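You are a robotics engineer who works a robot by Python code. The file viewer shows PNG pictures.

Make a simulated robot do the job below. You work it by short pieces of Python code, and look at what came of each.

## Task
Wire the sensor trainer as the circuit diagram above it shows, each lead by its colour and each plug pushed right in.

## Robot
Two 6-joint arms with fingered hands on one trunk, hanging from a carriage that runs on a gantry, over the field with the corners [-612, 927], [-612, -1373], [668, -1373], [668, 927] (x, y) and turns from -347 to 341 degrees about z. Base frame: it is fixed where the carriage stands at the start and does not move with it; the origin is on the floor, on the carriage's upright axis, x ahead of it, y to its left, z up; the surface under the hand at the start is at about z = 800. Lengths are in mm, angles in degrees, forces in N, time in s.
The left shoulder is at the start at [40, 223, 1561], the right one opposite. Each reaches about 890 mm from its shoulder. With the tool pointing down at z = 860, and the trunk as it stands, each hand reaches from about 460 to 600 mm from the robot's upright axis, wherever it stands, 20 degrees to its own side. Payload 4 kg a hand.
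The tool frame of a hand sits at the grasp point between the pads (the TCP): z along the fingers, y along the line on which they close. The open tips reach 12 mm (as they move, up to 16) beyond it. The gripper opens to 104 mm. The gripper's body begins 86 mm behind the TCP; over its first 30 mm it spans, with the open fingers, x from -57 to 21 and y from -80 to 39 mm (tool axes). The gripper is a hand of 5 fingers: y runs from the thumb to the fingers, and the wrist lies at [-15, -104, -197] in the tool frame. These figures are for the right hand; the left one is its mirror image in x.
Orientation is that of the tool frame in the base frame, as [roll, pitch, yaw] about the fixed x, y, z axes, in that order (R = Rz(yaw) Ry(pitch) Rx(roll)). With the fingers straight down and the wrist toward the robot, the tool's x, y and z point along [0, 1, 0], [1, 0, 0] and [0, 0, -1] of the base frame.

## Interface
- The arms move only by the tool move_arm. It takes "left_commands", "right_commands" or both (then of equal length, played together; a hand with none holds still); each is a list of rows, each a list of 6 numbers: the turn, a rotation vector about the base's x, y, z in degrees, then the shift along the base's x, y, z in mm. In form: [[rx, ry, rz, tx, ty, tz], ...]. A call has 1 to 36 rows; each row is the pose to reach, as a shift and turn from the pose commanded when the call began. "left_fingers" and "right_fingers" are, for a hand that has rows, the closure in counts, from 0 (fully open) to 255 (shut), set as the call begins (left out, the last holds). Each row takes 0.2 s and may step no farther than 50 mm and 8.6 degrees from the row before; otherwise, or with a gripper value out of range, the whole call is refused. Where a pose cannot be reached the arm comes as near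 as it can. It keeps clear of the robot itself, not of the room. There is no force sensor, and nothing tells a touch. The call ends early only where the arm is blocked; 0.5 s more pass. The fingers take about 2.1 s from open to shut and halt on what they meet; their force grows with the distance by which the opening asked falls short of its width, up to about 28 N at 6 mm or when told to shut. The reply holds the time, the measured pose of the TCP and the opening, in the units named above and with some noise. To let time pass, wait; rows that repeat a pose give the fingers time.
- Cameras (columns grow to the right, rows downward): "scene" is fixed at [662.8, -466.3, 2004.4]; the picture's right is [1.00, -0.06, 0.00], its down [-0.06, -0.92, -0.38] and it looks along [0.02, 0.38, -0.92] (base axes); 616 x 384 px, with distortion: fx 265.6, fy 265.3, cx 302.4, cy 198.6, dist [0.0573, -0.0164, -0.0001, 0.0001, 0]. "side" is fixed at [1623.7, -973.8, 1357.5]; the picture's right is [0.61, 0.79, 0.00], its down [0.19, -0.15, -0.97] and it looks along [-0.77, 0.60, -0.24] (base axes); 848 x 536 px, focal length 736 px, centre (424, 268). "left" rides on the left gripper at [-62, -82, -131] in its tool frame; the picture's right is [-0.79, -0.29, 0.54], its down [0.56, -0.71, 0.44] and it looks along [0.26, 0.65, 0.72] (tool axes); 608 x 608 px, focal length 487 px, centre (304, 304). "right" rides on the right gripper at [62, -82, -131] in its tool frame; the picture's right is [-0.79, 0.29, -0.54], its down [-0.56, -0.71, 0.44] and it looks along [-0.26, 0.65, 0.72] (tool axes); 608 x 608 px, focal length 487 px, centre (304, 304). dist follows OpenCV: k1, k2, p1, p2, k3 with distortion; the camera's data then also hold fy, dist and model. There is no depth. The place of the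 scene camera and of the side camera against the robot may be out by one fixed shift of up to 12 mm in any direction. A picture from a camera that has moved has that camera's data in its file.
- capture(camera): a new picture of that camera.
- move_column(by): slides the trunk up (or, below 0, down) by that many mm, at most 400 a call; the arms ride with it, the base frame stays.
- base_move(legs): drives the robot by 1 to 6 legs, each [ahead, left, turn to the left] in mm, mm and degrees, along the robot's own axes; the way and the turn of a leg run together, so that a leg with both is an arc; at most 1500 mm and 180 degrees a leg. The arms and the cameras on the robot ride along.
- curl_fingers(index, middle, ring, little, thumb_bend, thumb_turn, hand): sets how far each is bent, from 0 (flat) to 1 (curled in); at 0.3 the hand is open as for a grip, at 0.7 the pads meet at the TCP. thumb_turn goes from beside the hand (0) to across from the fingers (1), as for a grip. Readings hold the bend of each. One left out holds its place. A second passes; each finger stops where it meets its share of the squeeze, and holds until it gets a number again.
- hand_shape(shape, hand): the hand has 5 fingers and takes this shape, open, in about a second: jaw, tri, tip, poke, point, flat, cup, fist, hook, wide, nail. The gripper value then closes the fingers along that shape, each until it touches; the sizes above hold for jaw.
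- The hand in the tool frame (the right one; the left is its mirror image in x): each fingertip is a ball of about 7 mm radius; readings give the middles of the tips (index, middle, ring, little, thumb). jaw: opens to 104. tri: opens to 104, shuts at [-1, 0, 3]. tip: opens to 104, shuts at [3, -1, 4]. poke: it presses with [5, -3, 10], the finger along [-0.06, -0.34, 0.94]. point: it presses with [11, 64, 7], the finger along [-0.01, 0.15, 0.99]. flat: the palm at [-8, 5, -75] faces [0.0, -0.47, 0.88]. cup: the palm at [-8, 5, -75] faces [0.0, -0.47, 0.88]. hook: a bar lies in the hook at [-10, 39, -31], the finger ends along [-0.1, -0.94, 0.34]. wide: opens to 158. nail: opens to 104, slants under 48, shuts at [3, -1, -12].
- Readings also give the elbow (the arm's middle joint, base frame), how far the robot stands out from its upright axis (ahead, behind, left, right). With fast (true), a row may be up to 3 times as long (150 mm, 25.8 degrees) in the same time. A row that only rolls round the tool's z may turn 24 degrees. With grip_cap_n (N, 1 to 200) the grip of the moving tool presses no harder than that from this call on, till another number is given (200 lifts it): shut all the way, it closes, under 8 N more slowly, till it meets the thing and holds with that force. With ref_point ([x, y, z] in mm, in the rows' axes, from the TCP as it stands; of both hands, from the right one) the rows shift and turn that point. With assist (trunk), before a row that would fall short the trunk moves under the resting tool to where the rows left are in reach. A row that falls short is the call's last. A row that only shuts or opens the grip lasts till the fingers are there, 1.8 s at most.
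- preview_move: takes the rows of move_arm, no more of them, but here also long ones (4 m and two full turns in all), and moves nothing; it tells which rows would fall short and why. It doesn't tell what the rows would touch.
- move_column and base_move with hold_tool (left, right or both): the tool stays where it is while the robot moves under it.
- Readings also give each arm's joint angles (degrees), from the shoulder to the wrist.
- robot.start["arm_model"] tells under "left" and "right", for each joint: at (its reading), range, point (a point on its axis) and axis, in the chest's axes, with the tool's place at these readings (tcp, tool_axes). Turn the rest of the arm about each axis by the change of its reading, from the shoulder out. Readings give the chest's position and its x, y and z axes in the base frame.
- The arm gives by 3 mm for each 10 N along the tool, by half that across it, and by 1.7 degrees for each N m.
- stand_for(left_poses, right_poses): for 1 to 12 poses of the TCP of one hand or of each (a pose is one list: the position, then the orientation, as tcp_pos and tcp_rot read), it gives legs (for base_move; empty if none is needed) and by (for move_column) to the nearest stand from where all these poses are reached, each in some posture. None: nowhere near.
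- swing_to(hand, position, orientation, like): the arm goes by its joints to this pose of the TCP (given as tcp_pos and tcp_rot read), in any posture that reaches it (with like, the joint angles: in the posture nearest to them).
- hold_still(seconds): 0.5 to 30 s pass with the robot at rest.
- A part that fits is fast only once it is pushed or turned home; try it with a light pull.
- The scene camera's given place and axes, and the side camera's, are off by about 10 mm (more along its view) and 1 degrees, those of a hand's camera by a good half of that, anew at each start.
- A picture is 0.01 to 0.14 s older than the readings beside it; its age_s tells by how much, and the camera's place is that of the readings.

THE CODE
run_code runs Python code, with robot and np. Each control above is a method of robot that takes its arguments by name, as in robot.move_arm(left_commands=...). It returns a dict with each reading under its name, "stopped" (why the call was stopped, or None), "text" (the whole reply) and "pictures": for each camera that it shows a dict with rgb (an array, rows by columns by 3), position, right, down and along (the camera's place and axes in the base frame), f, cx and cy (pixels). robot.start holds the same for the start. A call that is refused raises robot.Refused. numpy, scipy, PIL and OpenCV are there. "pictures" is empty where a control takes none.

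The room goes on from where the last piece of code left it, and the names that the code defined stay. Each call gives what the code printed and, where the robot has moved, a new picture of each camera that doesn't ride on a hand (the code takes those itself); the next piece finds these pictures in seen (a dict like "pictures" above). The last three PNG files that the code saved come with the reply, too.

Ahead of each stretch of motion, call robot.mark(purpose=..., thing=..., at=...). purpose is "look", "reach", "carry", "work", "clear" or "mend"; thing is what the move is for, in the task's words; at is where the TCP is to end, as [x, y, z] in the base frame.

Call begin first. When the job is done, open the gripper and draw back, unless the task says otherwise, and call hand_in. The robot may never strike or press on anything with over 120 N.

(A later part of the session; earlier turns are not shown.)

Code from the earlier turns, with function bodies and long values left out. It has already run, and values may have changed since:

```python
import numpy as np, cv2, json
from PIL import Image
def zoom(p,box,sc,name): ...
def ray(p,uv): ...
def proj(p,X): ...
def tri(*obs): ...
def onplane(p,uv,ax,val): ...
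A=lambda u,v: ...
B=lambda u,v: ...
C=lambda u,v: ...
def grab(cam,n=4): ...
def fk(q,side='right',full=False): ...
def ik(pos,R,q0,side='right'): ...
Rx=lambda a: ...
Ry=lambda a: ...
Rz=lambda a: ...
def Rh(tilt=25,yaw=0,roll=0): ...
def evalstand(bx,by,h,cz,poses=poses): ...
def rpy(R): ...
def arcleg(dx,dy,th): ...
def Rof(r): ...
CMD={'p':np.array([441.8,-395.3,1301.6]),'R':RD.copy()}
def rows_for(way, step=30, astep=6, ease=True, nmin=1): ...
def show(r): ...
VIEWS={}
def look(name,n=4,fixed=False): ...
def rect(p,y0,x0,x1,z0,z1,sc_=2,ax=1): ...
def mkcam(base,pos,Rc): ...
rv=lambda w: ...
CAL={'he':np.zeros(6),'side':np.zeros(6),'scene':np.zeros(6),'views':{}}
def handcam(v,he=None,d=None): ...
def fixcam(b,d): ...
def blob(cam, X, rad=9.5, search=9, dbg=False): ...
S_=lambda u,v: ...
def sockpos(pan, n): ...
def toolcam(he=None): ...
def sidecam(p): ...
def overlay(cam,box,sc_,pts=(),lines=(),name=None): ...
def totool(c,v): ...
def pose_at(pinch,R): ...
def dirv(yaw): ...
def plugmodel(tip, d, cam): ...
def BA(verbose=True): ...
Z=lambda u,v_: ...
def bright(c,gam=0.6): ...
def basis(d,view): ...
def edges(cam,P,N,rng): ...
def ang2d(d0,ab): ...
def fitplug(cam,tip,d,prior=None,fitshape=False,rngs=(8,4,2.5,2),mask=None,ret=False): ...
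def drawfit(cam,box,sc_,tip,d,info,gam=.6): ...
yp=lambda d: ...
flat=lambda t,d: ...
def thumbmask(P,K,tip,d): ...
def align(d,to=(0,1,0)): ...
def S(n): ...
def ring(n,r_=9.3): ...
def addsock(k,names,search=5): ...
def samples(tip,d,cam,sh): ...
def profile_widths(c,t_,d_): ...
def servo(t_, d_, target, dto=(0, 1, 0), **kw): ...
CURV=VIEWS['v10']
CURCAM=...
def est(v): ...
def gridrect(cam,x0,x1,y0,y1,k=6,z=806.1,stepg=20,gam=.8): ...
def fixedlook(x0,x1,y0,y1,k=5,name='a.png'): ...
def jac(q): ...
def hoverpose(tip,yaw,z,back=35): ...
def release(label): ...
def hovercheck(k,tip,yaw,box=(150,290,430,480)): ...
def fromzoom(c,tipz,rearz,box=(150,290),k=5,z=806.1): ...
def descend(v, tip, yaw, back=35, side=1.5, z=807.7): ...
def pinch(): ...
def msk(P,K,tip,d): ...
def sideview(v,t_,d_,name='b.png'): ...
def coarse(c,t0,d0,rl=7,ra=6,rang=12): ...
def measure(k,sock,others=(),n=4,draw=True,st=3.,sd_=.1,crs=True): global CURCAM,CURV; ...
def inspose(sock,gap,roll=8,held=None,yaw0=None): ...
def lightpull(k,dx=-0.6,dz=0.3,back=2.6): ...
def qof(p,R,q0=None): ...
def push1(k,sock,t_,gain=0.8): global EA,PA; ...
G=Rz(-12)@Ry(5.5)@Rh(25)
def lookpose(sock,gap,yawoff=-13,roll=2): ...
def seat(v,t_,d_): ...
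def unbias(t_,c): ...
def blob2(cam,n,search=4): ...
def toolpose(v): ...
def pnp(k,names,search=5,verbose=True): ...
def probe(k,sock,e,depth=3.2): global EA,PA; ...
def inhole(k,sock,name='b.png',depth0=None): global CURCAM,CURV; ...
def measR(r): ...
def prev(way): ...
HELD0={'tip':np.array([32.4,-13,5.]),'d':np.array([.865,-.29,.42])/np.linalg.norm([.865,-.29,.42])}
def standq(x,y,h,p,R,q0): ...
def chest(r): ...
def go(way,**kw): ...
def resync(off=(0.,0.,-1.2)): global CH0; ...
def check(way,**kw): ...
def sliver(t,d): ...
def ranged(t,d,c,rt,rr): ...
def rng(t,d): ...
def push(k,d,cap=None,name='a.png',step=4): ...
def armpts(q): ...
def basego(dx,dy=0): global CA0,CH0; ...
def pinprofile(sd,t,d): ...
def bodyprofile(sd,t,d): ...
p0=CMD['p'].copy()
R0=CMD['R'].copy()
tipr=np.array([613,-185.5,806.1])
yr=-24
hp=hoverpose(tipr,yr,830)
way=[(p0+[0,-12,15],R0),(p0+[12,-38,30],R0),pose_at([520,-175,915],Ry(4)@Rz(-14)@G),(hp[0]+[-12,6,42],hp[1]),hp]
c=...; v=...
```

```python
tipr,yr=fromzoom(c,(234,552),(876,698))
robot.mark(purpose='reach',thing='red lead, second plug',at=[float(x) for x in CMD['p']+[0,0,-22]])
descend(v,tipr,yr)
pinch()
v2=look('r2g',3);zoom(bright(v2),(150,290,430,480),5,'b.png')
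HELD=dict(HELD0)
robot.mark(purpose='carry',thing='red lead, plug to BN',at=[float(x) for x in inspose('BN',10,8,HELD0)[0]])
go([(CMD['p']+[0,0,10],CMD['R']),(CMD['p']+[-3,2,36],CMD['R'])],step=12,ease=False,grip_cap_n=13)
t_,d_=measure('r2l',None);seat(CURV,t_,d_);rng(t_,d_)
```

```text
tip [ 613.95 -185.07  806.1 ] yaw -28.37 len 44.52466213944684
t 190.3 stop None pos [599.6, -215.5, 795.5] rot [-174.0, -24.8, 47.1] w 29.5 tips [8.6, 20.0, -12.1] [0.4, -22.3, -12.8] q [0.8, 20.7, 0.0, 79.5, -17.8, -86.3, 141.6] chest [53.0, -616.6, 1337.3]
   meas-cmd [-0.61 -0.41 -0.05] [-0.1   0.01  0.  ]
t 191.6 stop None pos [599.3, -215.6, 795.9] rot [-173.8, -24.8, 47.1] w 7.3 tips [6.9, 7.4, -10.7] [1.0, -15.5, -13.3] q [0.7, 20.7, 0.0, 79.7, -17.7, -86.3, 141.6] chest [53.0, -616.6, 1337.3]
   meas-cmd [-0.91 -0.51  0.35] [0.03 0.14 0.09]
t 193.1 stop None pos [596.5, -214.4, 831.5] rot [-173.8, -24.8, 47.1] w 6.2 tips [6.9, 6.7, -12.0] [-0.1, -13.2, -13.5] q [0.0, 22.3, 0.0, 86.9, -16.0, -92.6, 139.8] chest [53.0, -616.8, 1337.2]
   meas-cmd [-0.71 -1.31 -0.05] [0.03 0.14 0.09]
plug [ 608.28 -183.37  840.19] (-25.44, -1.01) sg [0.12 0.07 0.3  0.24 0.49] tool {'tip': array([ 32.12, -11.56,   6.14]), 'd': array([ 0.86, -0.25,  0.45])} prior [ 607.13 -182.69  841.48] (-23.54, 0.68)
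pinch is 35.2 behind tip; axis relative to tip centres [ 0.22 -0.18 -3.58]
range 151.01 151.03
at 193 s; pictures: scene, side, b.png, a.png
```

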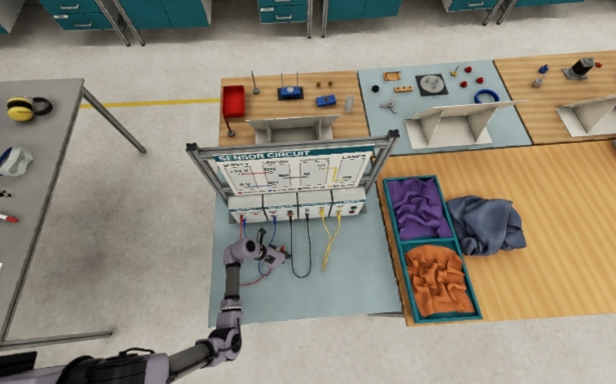

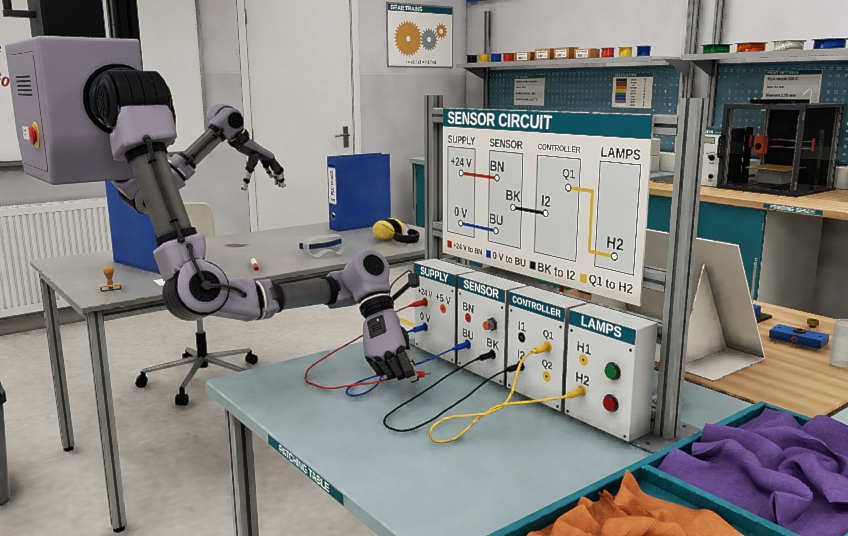

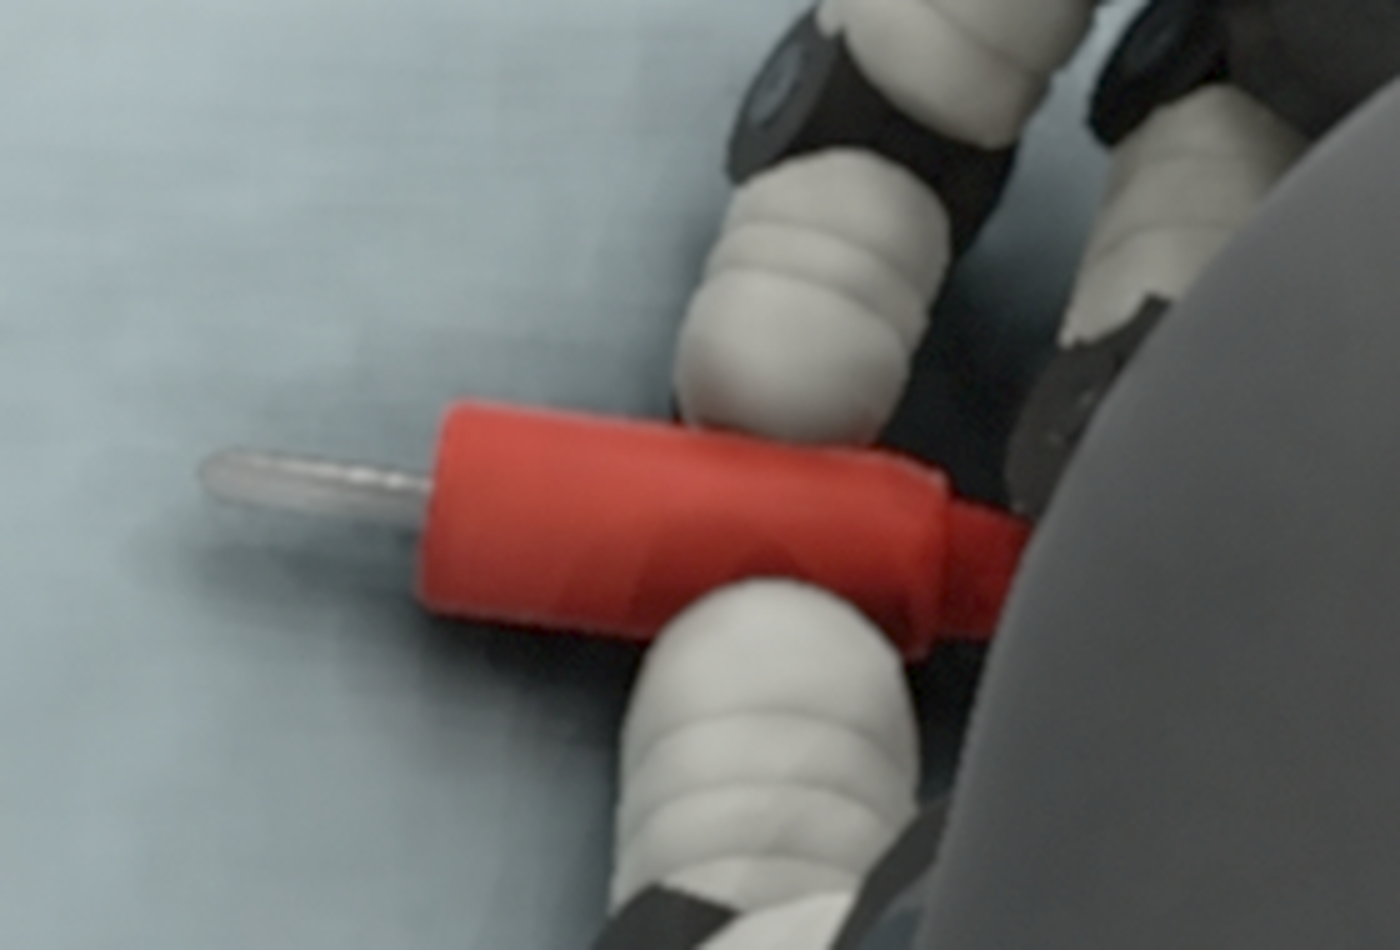

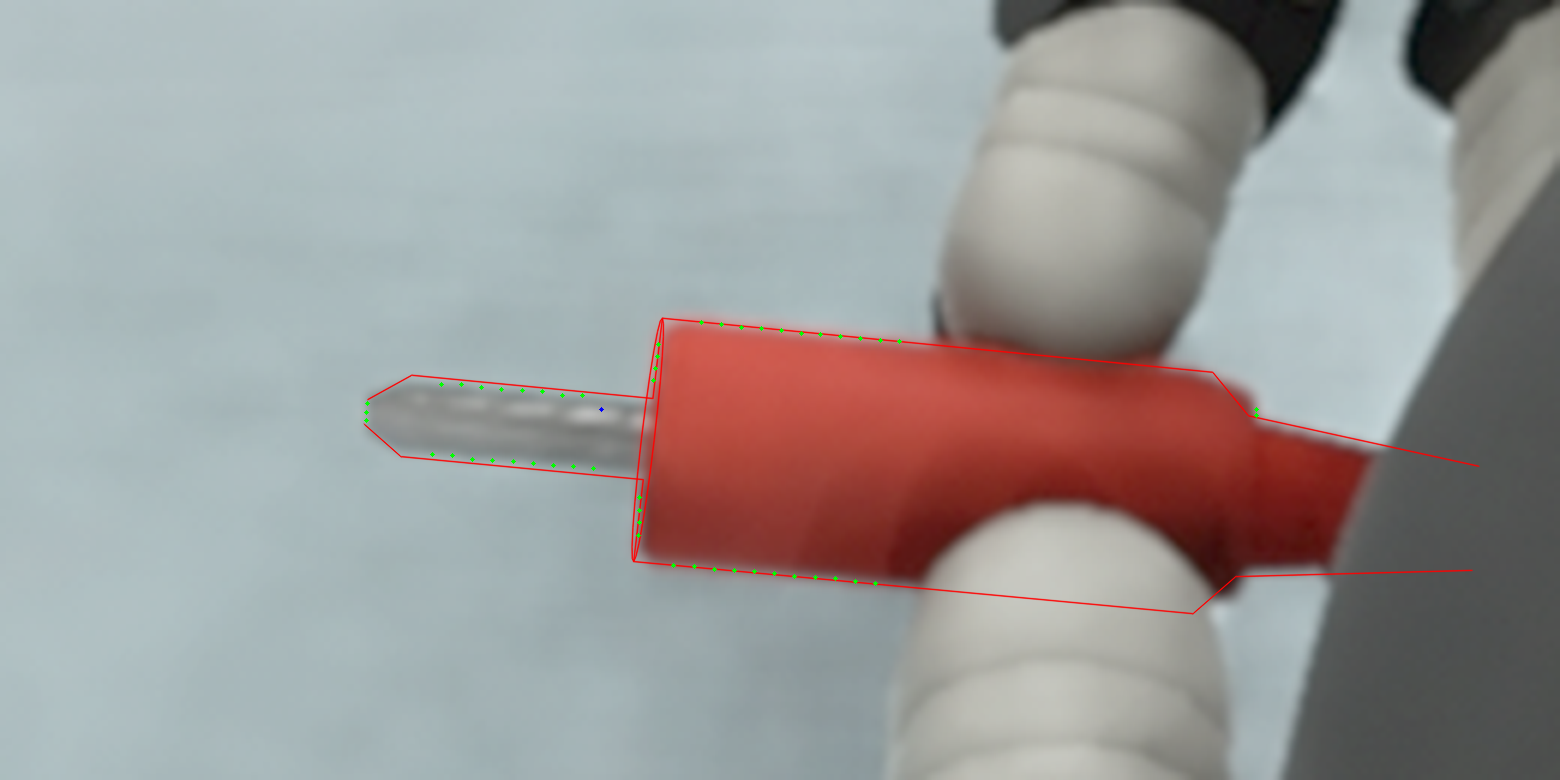

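```python
HELD={'tip':np.array([32.6,-12.2,4.9]),'d':CURV['held']['d']}
def toolpt(k,uv,x=9):
    v_=VIEWS[k];c_=handcam(v_);p,R=v_['tp'];o_,d=ray(c_,uv);o_=R.T@(o_-p);d=R.T@d;return o_+d*(x-o_[0])/d[0]
ph,Rh_=inspose('BN',-18,8)
for k,pts in [('b1n',[(510,520),(585,400),(720,320)]),('r2h',[(535,460),(600,350),(720,290)])]:
    for uv in pts:
        q=toolpt(k,np.array(uv)*.608);print(k,q.round(),(ph+Rh_@q).round())
lp=lookpose('BN',15,-23,8)
way=[pose_at([580,-200,890],Ry(3)@Rz(-26)@G),(lp[0]+[4,-36,0],lp[1]),lp]
check(way,step=26)
```

```text
b1n [ 9. 30. -4.] [605. -79. 906.]
b1n [  9.  58. -20.] [633. -93. 913.]
b1n [  9.  44. -62.] [ 624. -108.  955.]
r2h [ 9. 49. -4.] [622. -84. 902.]
r2h [  9.  79. -18.] [652. -97. 907.]
r2h [  9.  56. -60.] [ 635. -110.  950.]
[[ 593. -209.  843.    1.   22.    0.   89.  -15.  -94.  138.    0.]
 [ 587. -204.  859.    1.   23.    0.   92.  -14.  -97.  137.    0.]
 [ 579. -198.  878.    2.   23.    0.   95.  -12. -100.  135.    0.]
 [ 574. -178.  888.    5.   23.    0.   94.  -12. -101.  134.    0.]
 [ 568. -158.  899.    9.   22.    0.   93.  -11. -101.  134.    0.]
 [ 563. -138.  906.   12.   21.    0.   90.  -11. -101.  133.    0.]
 [ 561. -120.  906.   15.   20.    0.   86.  -13. -100.  132.    0.]
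 [ 560. -108.  906.   18.   19.    0.   83.  -14.  -99.  131.    0.]]
every row is in reach
at 193 s; pictures: scene, side
```

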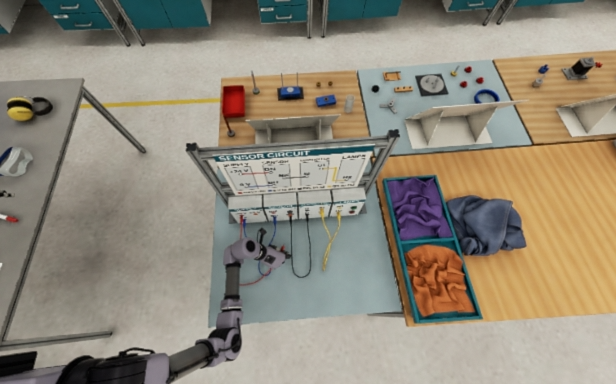

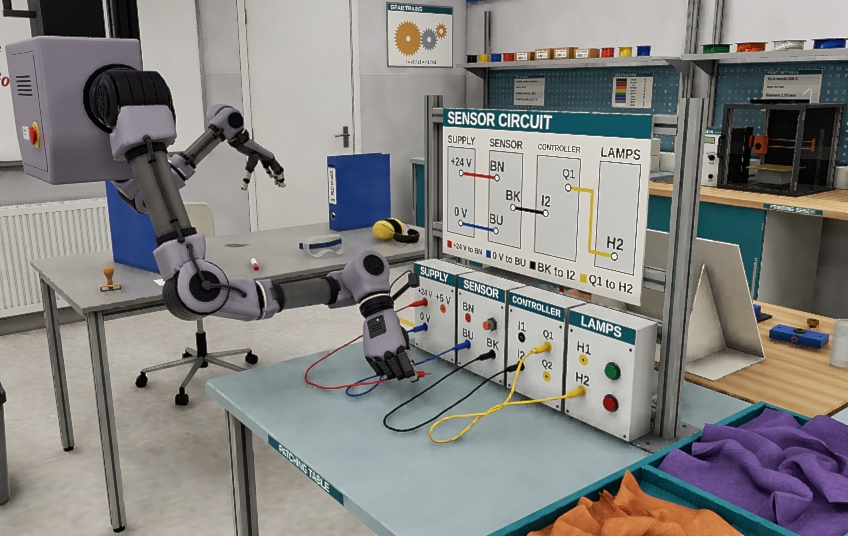

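```python
robot.mark(purpose='carry',thing='red lead, plug to BN',at=[float(x) for x in lp[0]])
go(way,step=26)
t_,d_=measure('r2m','BN',[]);seat(CURV,t_,d_);rng(t_,d_);cs,o=sideview(CURV,unbias(t_,CURCAM),d_,'c.png');print('socket in side zoom',(proj(cs,S('BN'))-o)*24)
sd=grab('side',8)
print(pinprofile(sd,unbias(t_,CURCAM),d_));print(bodyprofile(sd,unbias(t_,CURCAM),d_))
```

```text
t 195.2 stop None pos [558.8, -108.7, 906.3] rot [-165.3, -23.1, 46.0] w 6.2 tips [6.9, 6.7, -12.0] [-0.1, -13.2, -13.5] q [17.4, 19.0, 0.0, 83.6, -13.7, -99.2, 131.7] chest [52.9, -616.8, 1337.2]
   meas-cmd [-1.18 -0.93  0.32] [-0.02  0.03  0.03]
pnp [ 0.13  0.18  0.06  0.    0.   -0.  ] {'BN': [-0.02, -0.01]}
plug [571.15 -77.36 916.3 ] (-23.16, 0.36) sg [0.09 0.05 0.3  0.18 0.49] tool {'tip': array([ 32.12, -11.42,   6.19]), 'd': array([ 0.86, -0.25,  0.44])} prior [570.75 -77.15 917.82] (-23.01, 0.01)
tip-socket [  0.57 -15.07   0.22]
pinch is 35.1 behind tip; axis relative to tip centres [-0.16  0.09 -3.88]
range 151.11 151.37
socket in side zoom [985.97 355.32]
[[137 137 140 141 128 102  88  98 115 128 131 128 125]
 [145 144 148 150 132 102  85  90 110 133 143 141 138]
 [ 90  88  89  91  91  88  86  86  86  86  86  84  84]]
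(array([128, 126, 125, 126, 121, 104,  84,  73,  70,  67,  64,  61,  56,  48,  41,  42,  61, 102, 142, 148, 134]), np.float64(-2.4), np.float64(3.5))
at 195 s; pictures: scene, side, a.png, c.png
```

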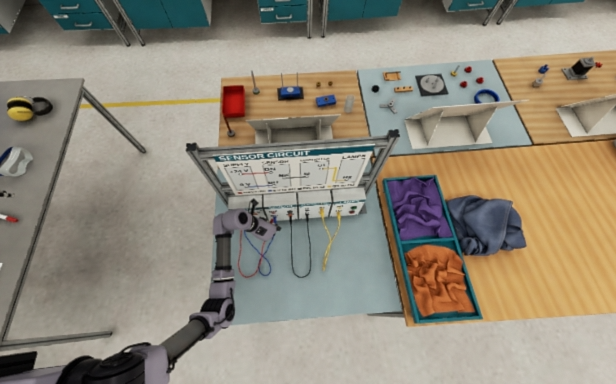

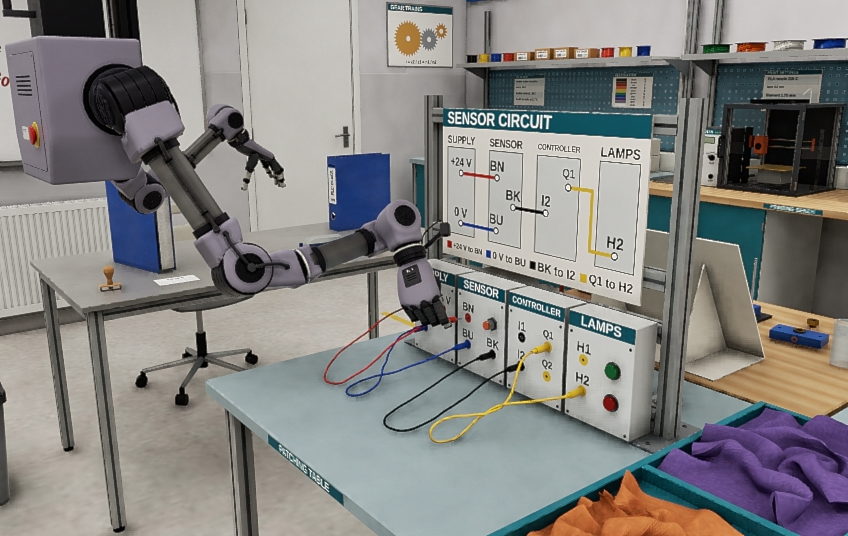

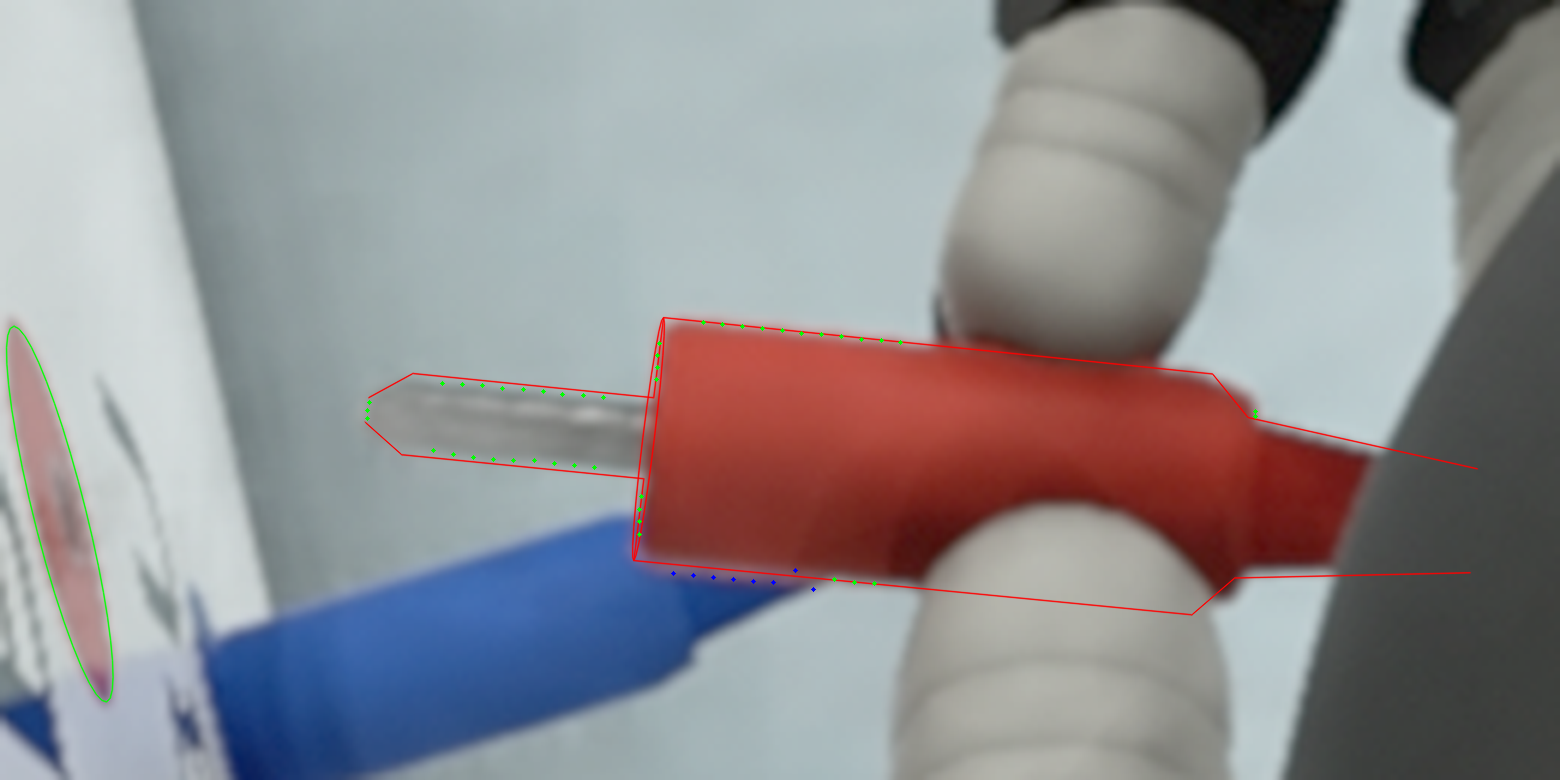

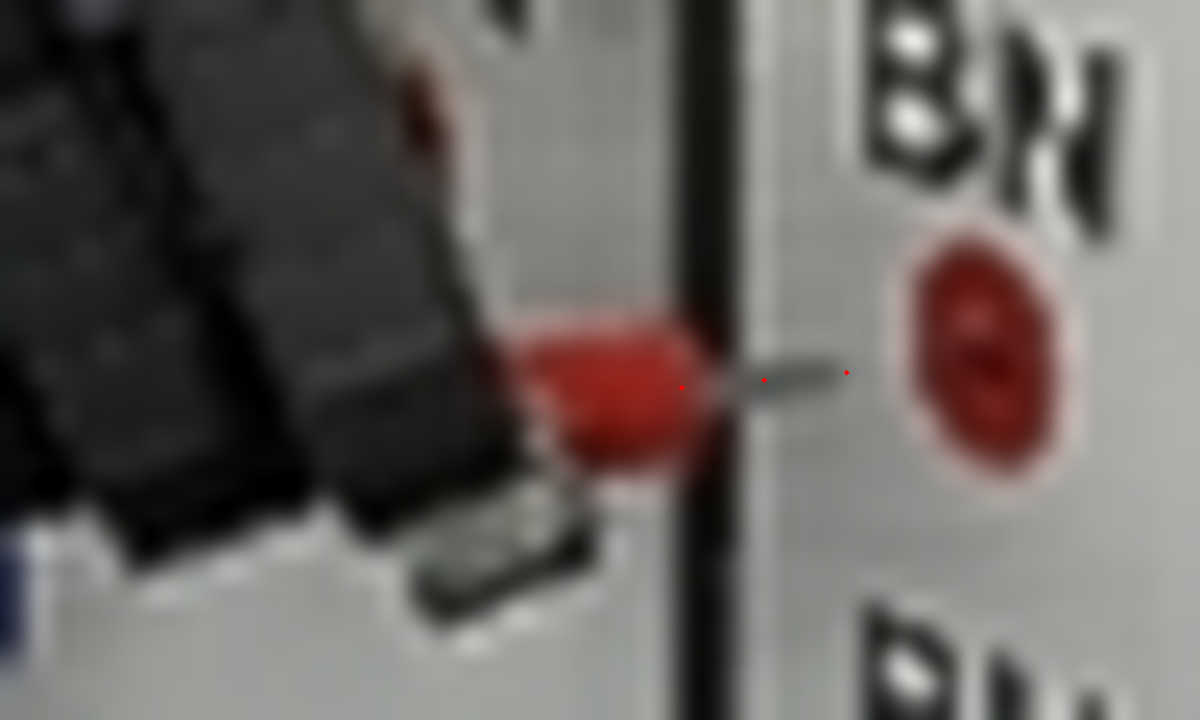

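```python
RT,RR=150.0,150.3
t2,d2=ranged(t_,d_,CURCAM,RT,RR);print(t2-S('BN'),yp(d2))
HELD=CURV['held']
robot.mark(purpose='carry',thing='red lead, plug to BN',at=[float(x) for x in inspose('BN',3,8)[0]])
servo(t2,d2,S('BN')+[-0.7,-3.8,0.1],dto=dirv(0.8),step=8,astep=5)
t_,d_=measure('r2n','BN',[]);rng(t_,d_)
t2,d2=ranged(t_,d_,CURCAM,RT,RR);print('e',t2-S('BN'),yp(d2))
Image.fromarray(CURV['rgb']).resize((1000,1000),Image.LANCZOS).save('b.png')
```

```text
[  0.23 -15.1    1.28] (-23.15, 0.42)
t 196.7 stop None pos [570.9, -99.4, 904.1] rot [-165.5, -23.0, 70.0] w 6.2 tips [6.9, 6.7, -12.0] [-0.1, -13.2, -13.5] q [11.8, 25.7, 0.0, 88.5, -3.5, -87.4, 112.9] chest [53.0, -618.7, 1334.1]
   meas-cmd [-1.71 -0.65 -0.94] [ 0.23 -0.02  0.01]
pnp [ 0.28  0.79  0.19 -0.    0.   -0.  ] {'BN': [-0.06, -0.04]}
plug [570.31 -65.35 913.66] (1.22, 1.87) sg [0.13 0.06 0.39 0.26 0.65] tool {'tip': array([ 32.3 , -11.37,   6.23]), 'd': array([ 0.87, -0.27,  0.41])} prior [570.21 -65.51 913.64] (0.81, 0.1)
tip-socket [-0.28 -3.07 -2.41]
range 151.14 152.72
e [-0.58 -3.24 -1.33] (0.76, 0.28)
at 197 s; pictures: scene, side, a.png, b.png
```

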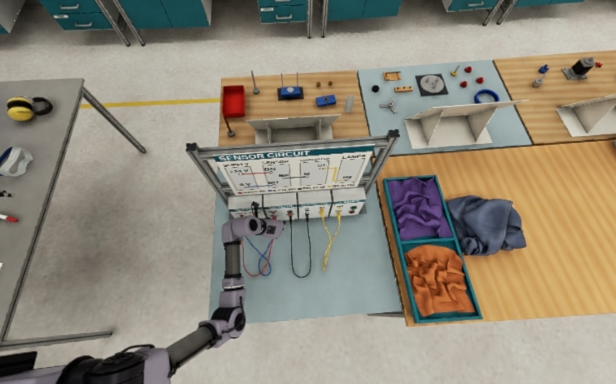

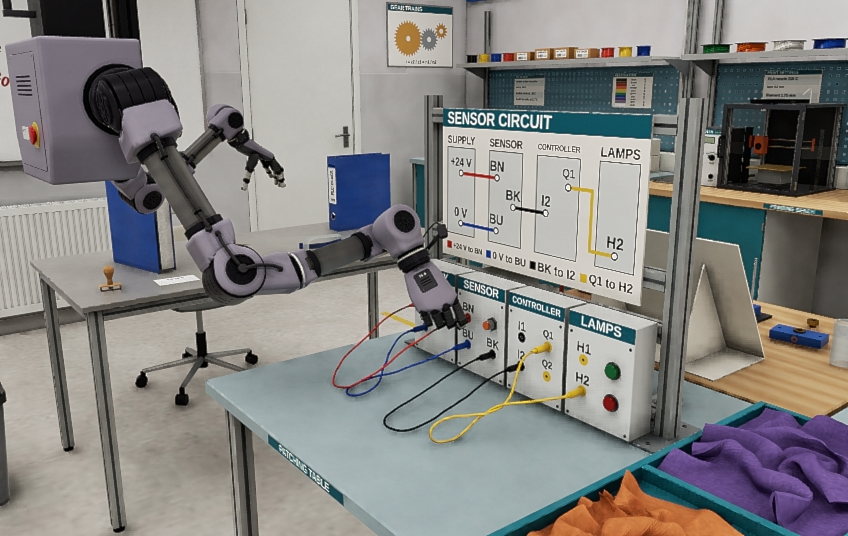

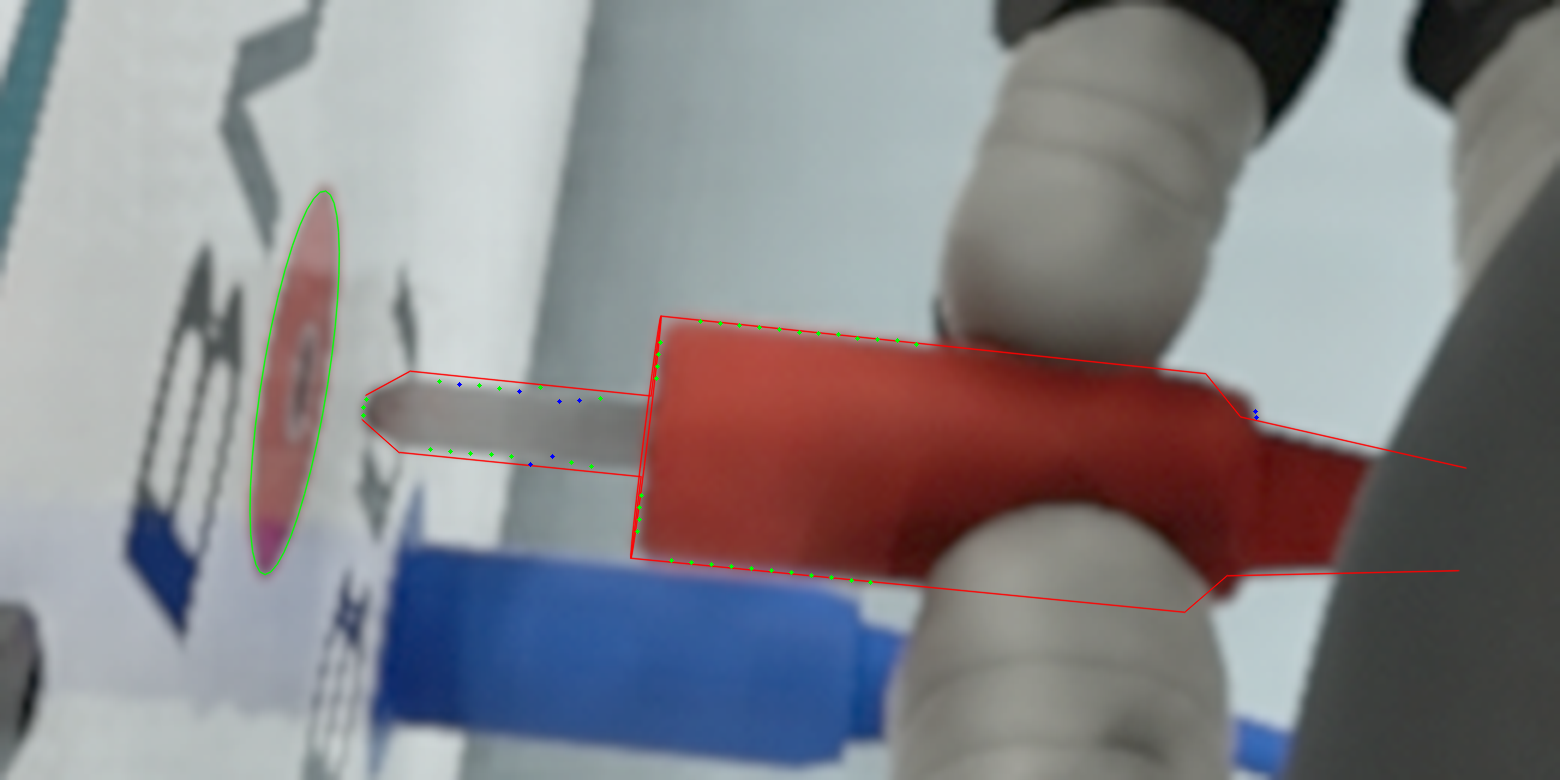

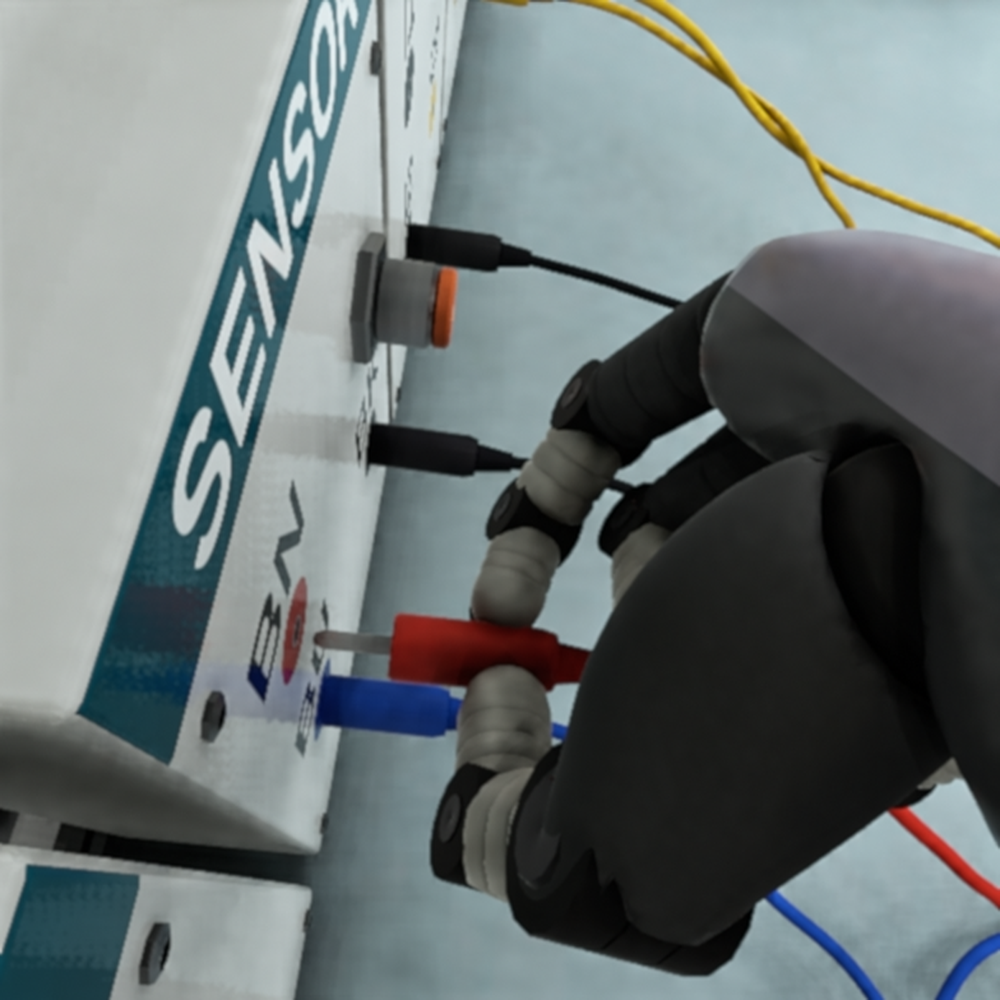

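```python
for k in('r1m','r1n','r1p','r2l','r2m','r2n'):
    v_=VIEWS[k];print(k,(est(v_)-v_['cmd'][0]).round(1).tolist(),v_['read']['chest position'])
def ringr(k,s):
    b=blob2(handcam(VIEWS[k],d=CAL['views'][k]),s,5);return None if b is None else b[2]
print([(k,ringr(k,s)) for k,s in[('r1n','24V'),('r2m','BN'),('r2n','BN'),('b1n','BU'),('b2n','0V'),('y2n','H2')]])
```

```text
r1m [[-0.5, -1.1, -0.4], [-0.8, 0.3, -1.1], [0.5, 0.3, -1.2]] [53.7, -617.2, 1336.0]
r1n [[-1.3, -1.0, -1.6], [-1.8, -0.6, -1.5], [0.0, -0.5, -1.1]] [53.8, -617.1, 1336.0]
r1p [[-1.2, -1.5, -1.6], [-2.1, -0.8, -1.8], [-0.8, -0.4, -1.1]] [53.6, -617.2, 1336.0]
r2l [[-0.7, -1.3, -0.0], [-1.5, -1.8, -1.4], [-1.8, -1.0, 0.5]] [53.0, -616.8, 1337.2]
r2m [[-1.2, -0.9, 0.3], [-1.4, -0.6, 0.2], [-1.2, -0.3, 1.1]] [52.9, -616.8, 1337.2]
r2n [[-1.7, -0.6, -0.9], [-0.9, -0.2, -0.2], [-1.5, -2.0, -3.3]] [53.0, -618.7, 1334.1]
[('r1n', np.float64(9.238793451154997)), ('r2m', np.float64(9.363140912132549)), ('r2n', np.float64(9.166550563444305)), ('b1n', np.float64(9.031604847644184)), ('b2n', np.float64(8.965628831627505)), ('y2n', np.float64(9.315511785771092))]
at 197 s; pictures: none, as the robot has not moved
```

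```python
robot.mark(purpose='work',thing='red plug into BN',at=[float(x) for x in CMD['p']+[0.8,19,0.8]])
v=probe('r2p','BN',np.array([-0.75,-3.3,-0.8]),depth=3.0)
```

```text
t 197.8 stop None pos [572.6, -92.6, 905.0] rot [-165.6, -22.9, 70.0] w 6.2 tips [6.9, 6.7, -12.0] [-0.1, -13.2, -13.5] q [13.1, 25.4, 0.0, 87.0, -3.8, -87.0, 112.6] chest [52.8, -618.7, 1334.1]
   meas-cmd [-0.56 -0.15 -0.94] [ 0.1  -0.07 -0.03]
hand moved [0.6  5.   0.09] cmd [-0.2  4.9  0.1]
at 198 s; pictures: scene, side, a.png
```

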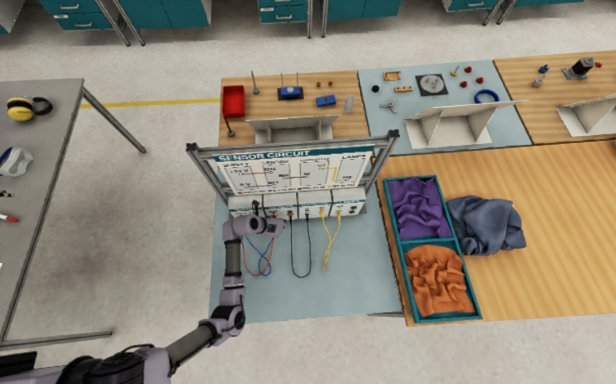

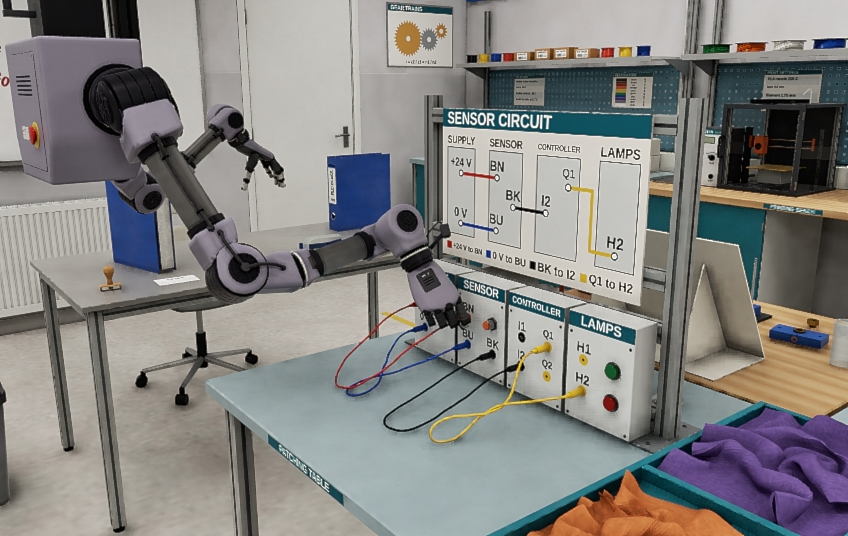

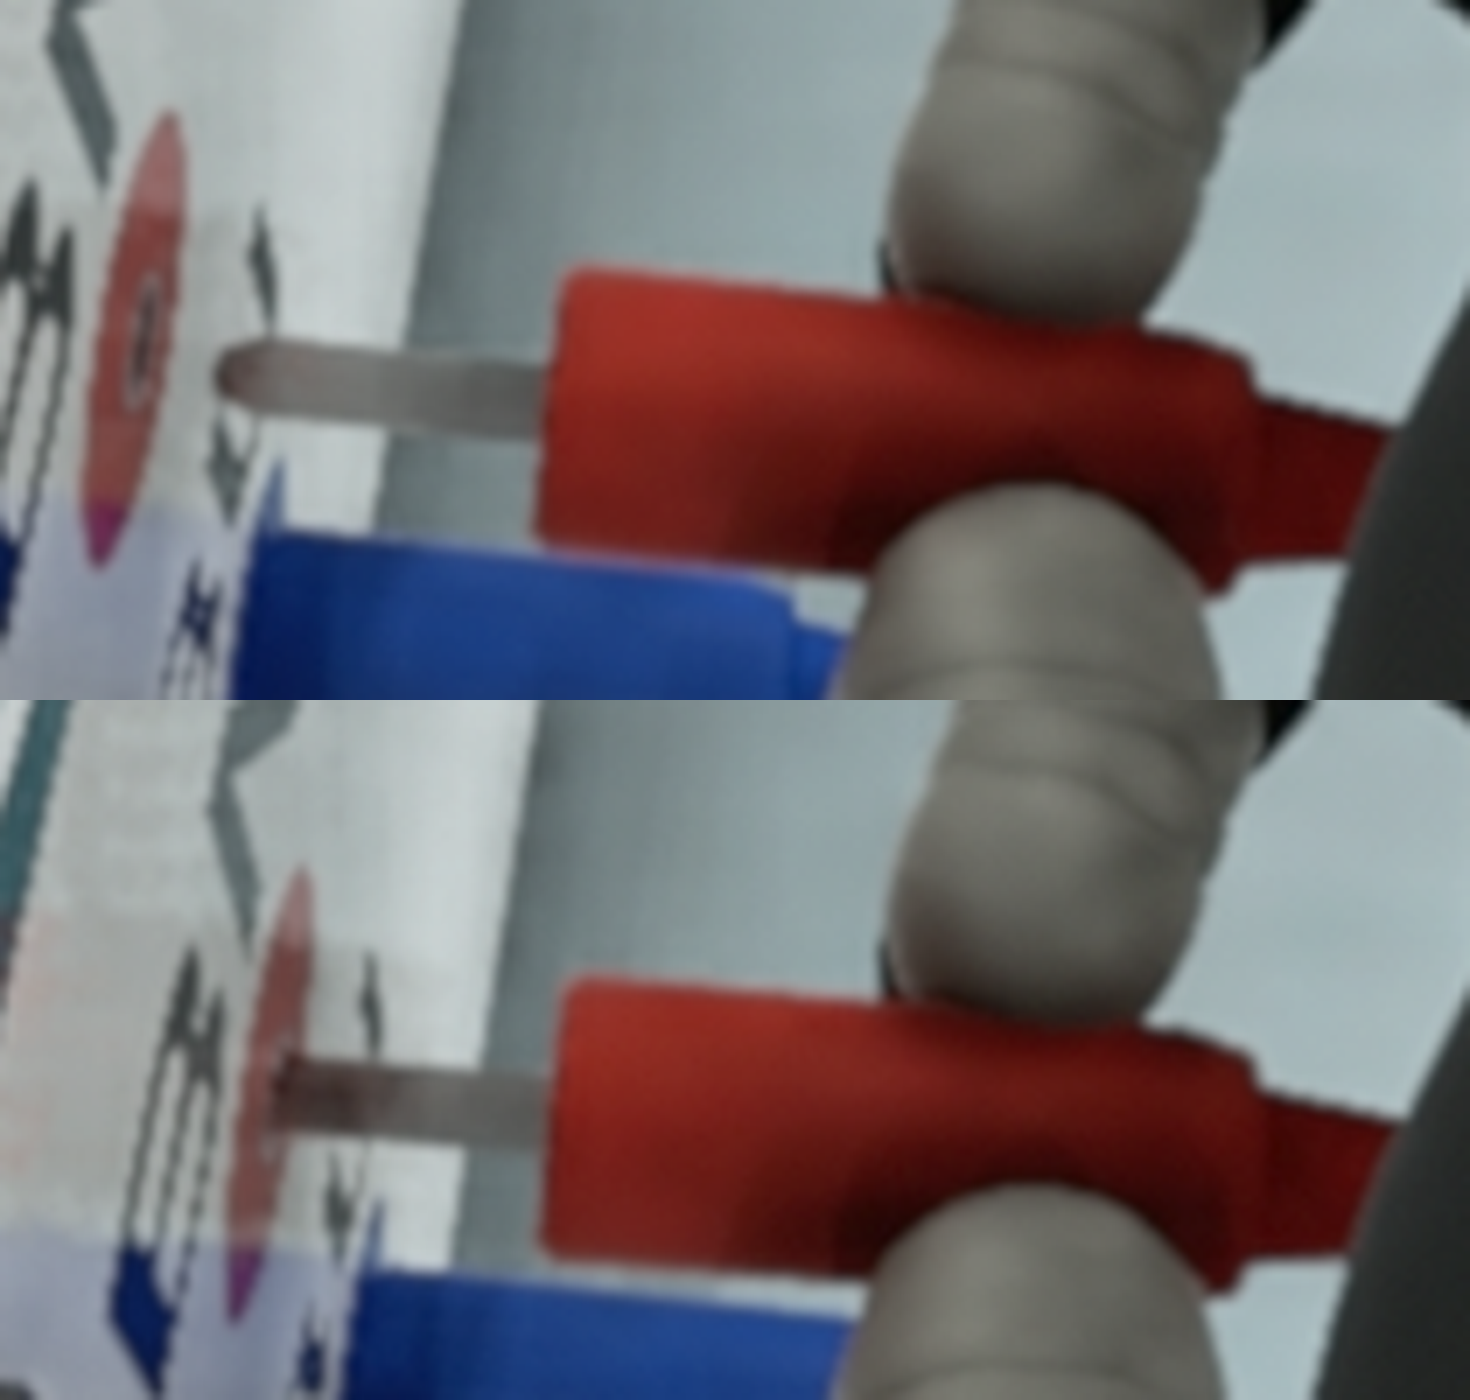

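```python
v=push('r2q',[-1.6,13,1.1],22)
inhole('r2q','BN','b.png',7.)
```

```text
t 198.9 stop None pos [571.8, -87.8, 905.8] rot [-165.4, -23.0, 69.7] w 4.2 tips [6.9, 6.7, -12.0] [-1.3, -13.3, -13.1] q [14.5, 24.6, 0.0, 85.7, -4.6, -87.0, 112.1] chest [53.1, -619.2, 1334.1]
   meas-cmd [ 0.04 -3.45 -1.14] [ 0.26  0.06 -0.25]
hand moved [-1.01 10.42  0.77] cmd [-1.6 13.   1.1] cam [ 526.6  -72.2 1066. ]
r2q tip-socket [-0.11  7.18  0.09] (-0.07, 1.68) sg [0.2  0.13 0.62 0.57 1.89]
pinch is 34.9 behind tip; axis relative to tip centres [ 0.34  0.09 -3.23]
at 199 s; pictures: scene, side, a.png, b.png
```

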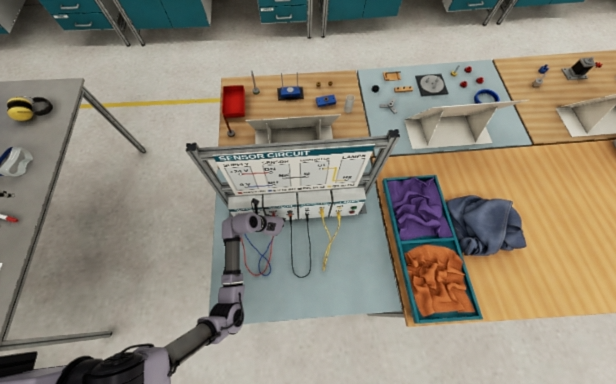

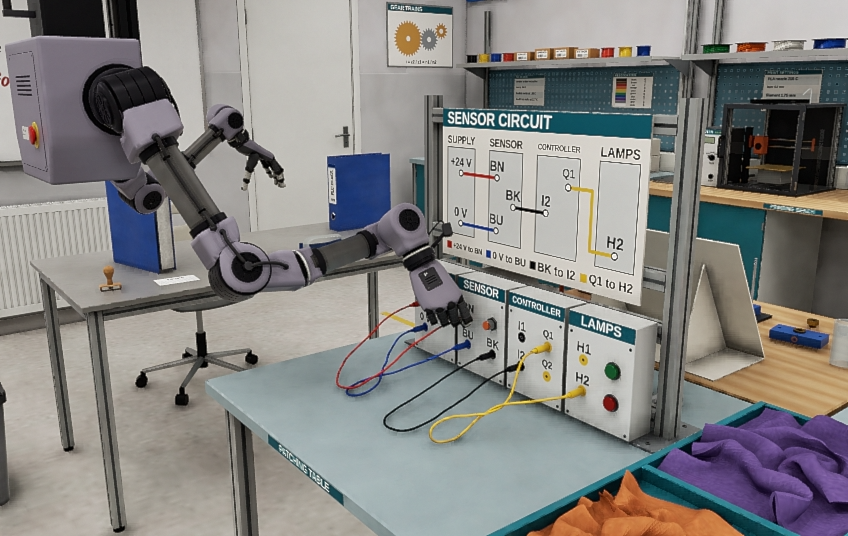

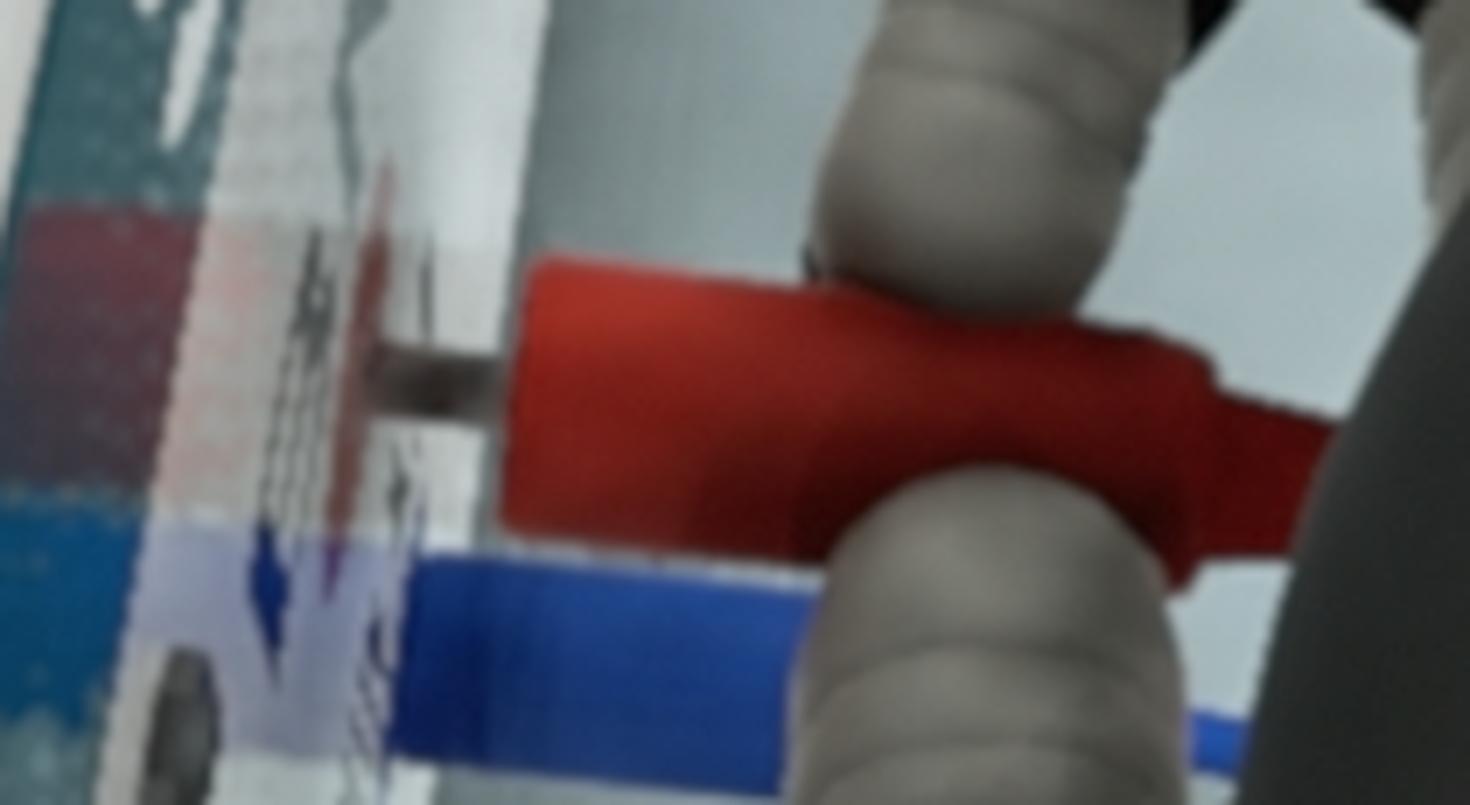

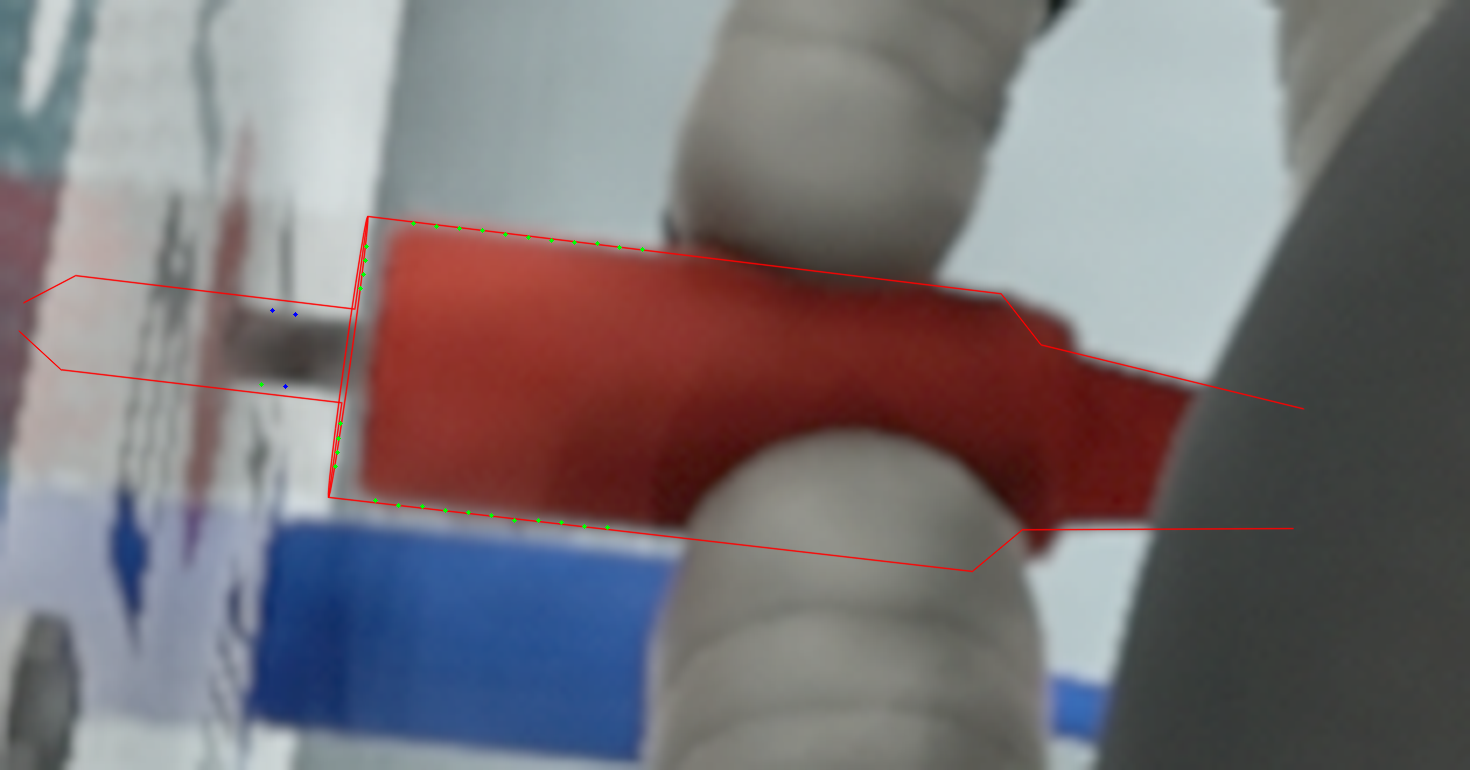

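```python
v=push('r2r',[-3.4,26.5,3.7],25)
```

```text
t 200.0 stop None pos [570.7, -79.5, 906.2] rot [-165.6, -22.6, 69.7] w 3.8 tips [6.5, 7.2, -11.9] [-2.5, -11.0, -13.8] q [16.9, 23.7, 0.0, 83.0, -5.6, -86.8, 111.2] chest [53.6, -618.3, 1335.9]
   meas-cmd [ 0.74 -8.65 -3.34] [-0.18  0.03 -0.33]
hand moved [-0.48 20.03  1.58] cmd [-3.4 26.5  3.7] cam [ 528.6  -61.2 1065.4]
at 200 s; pictures: scene, side, a.png
```

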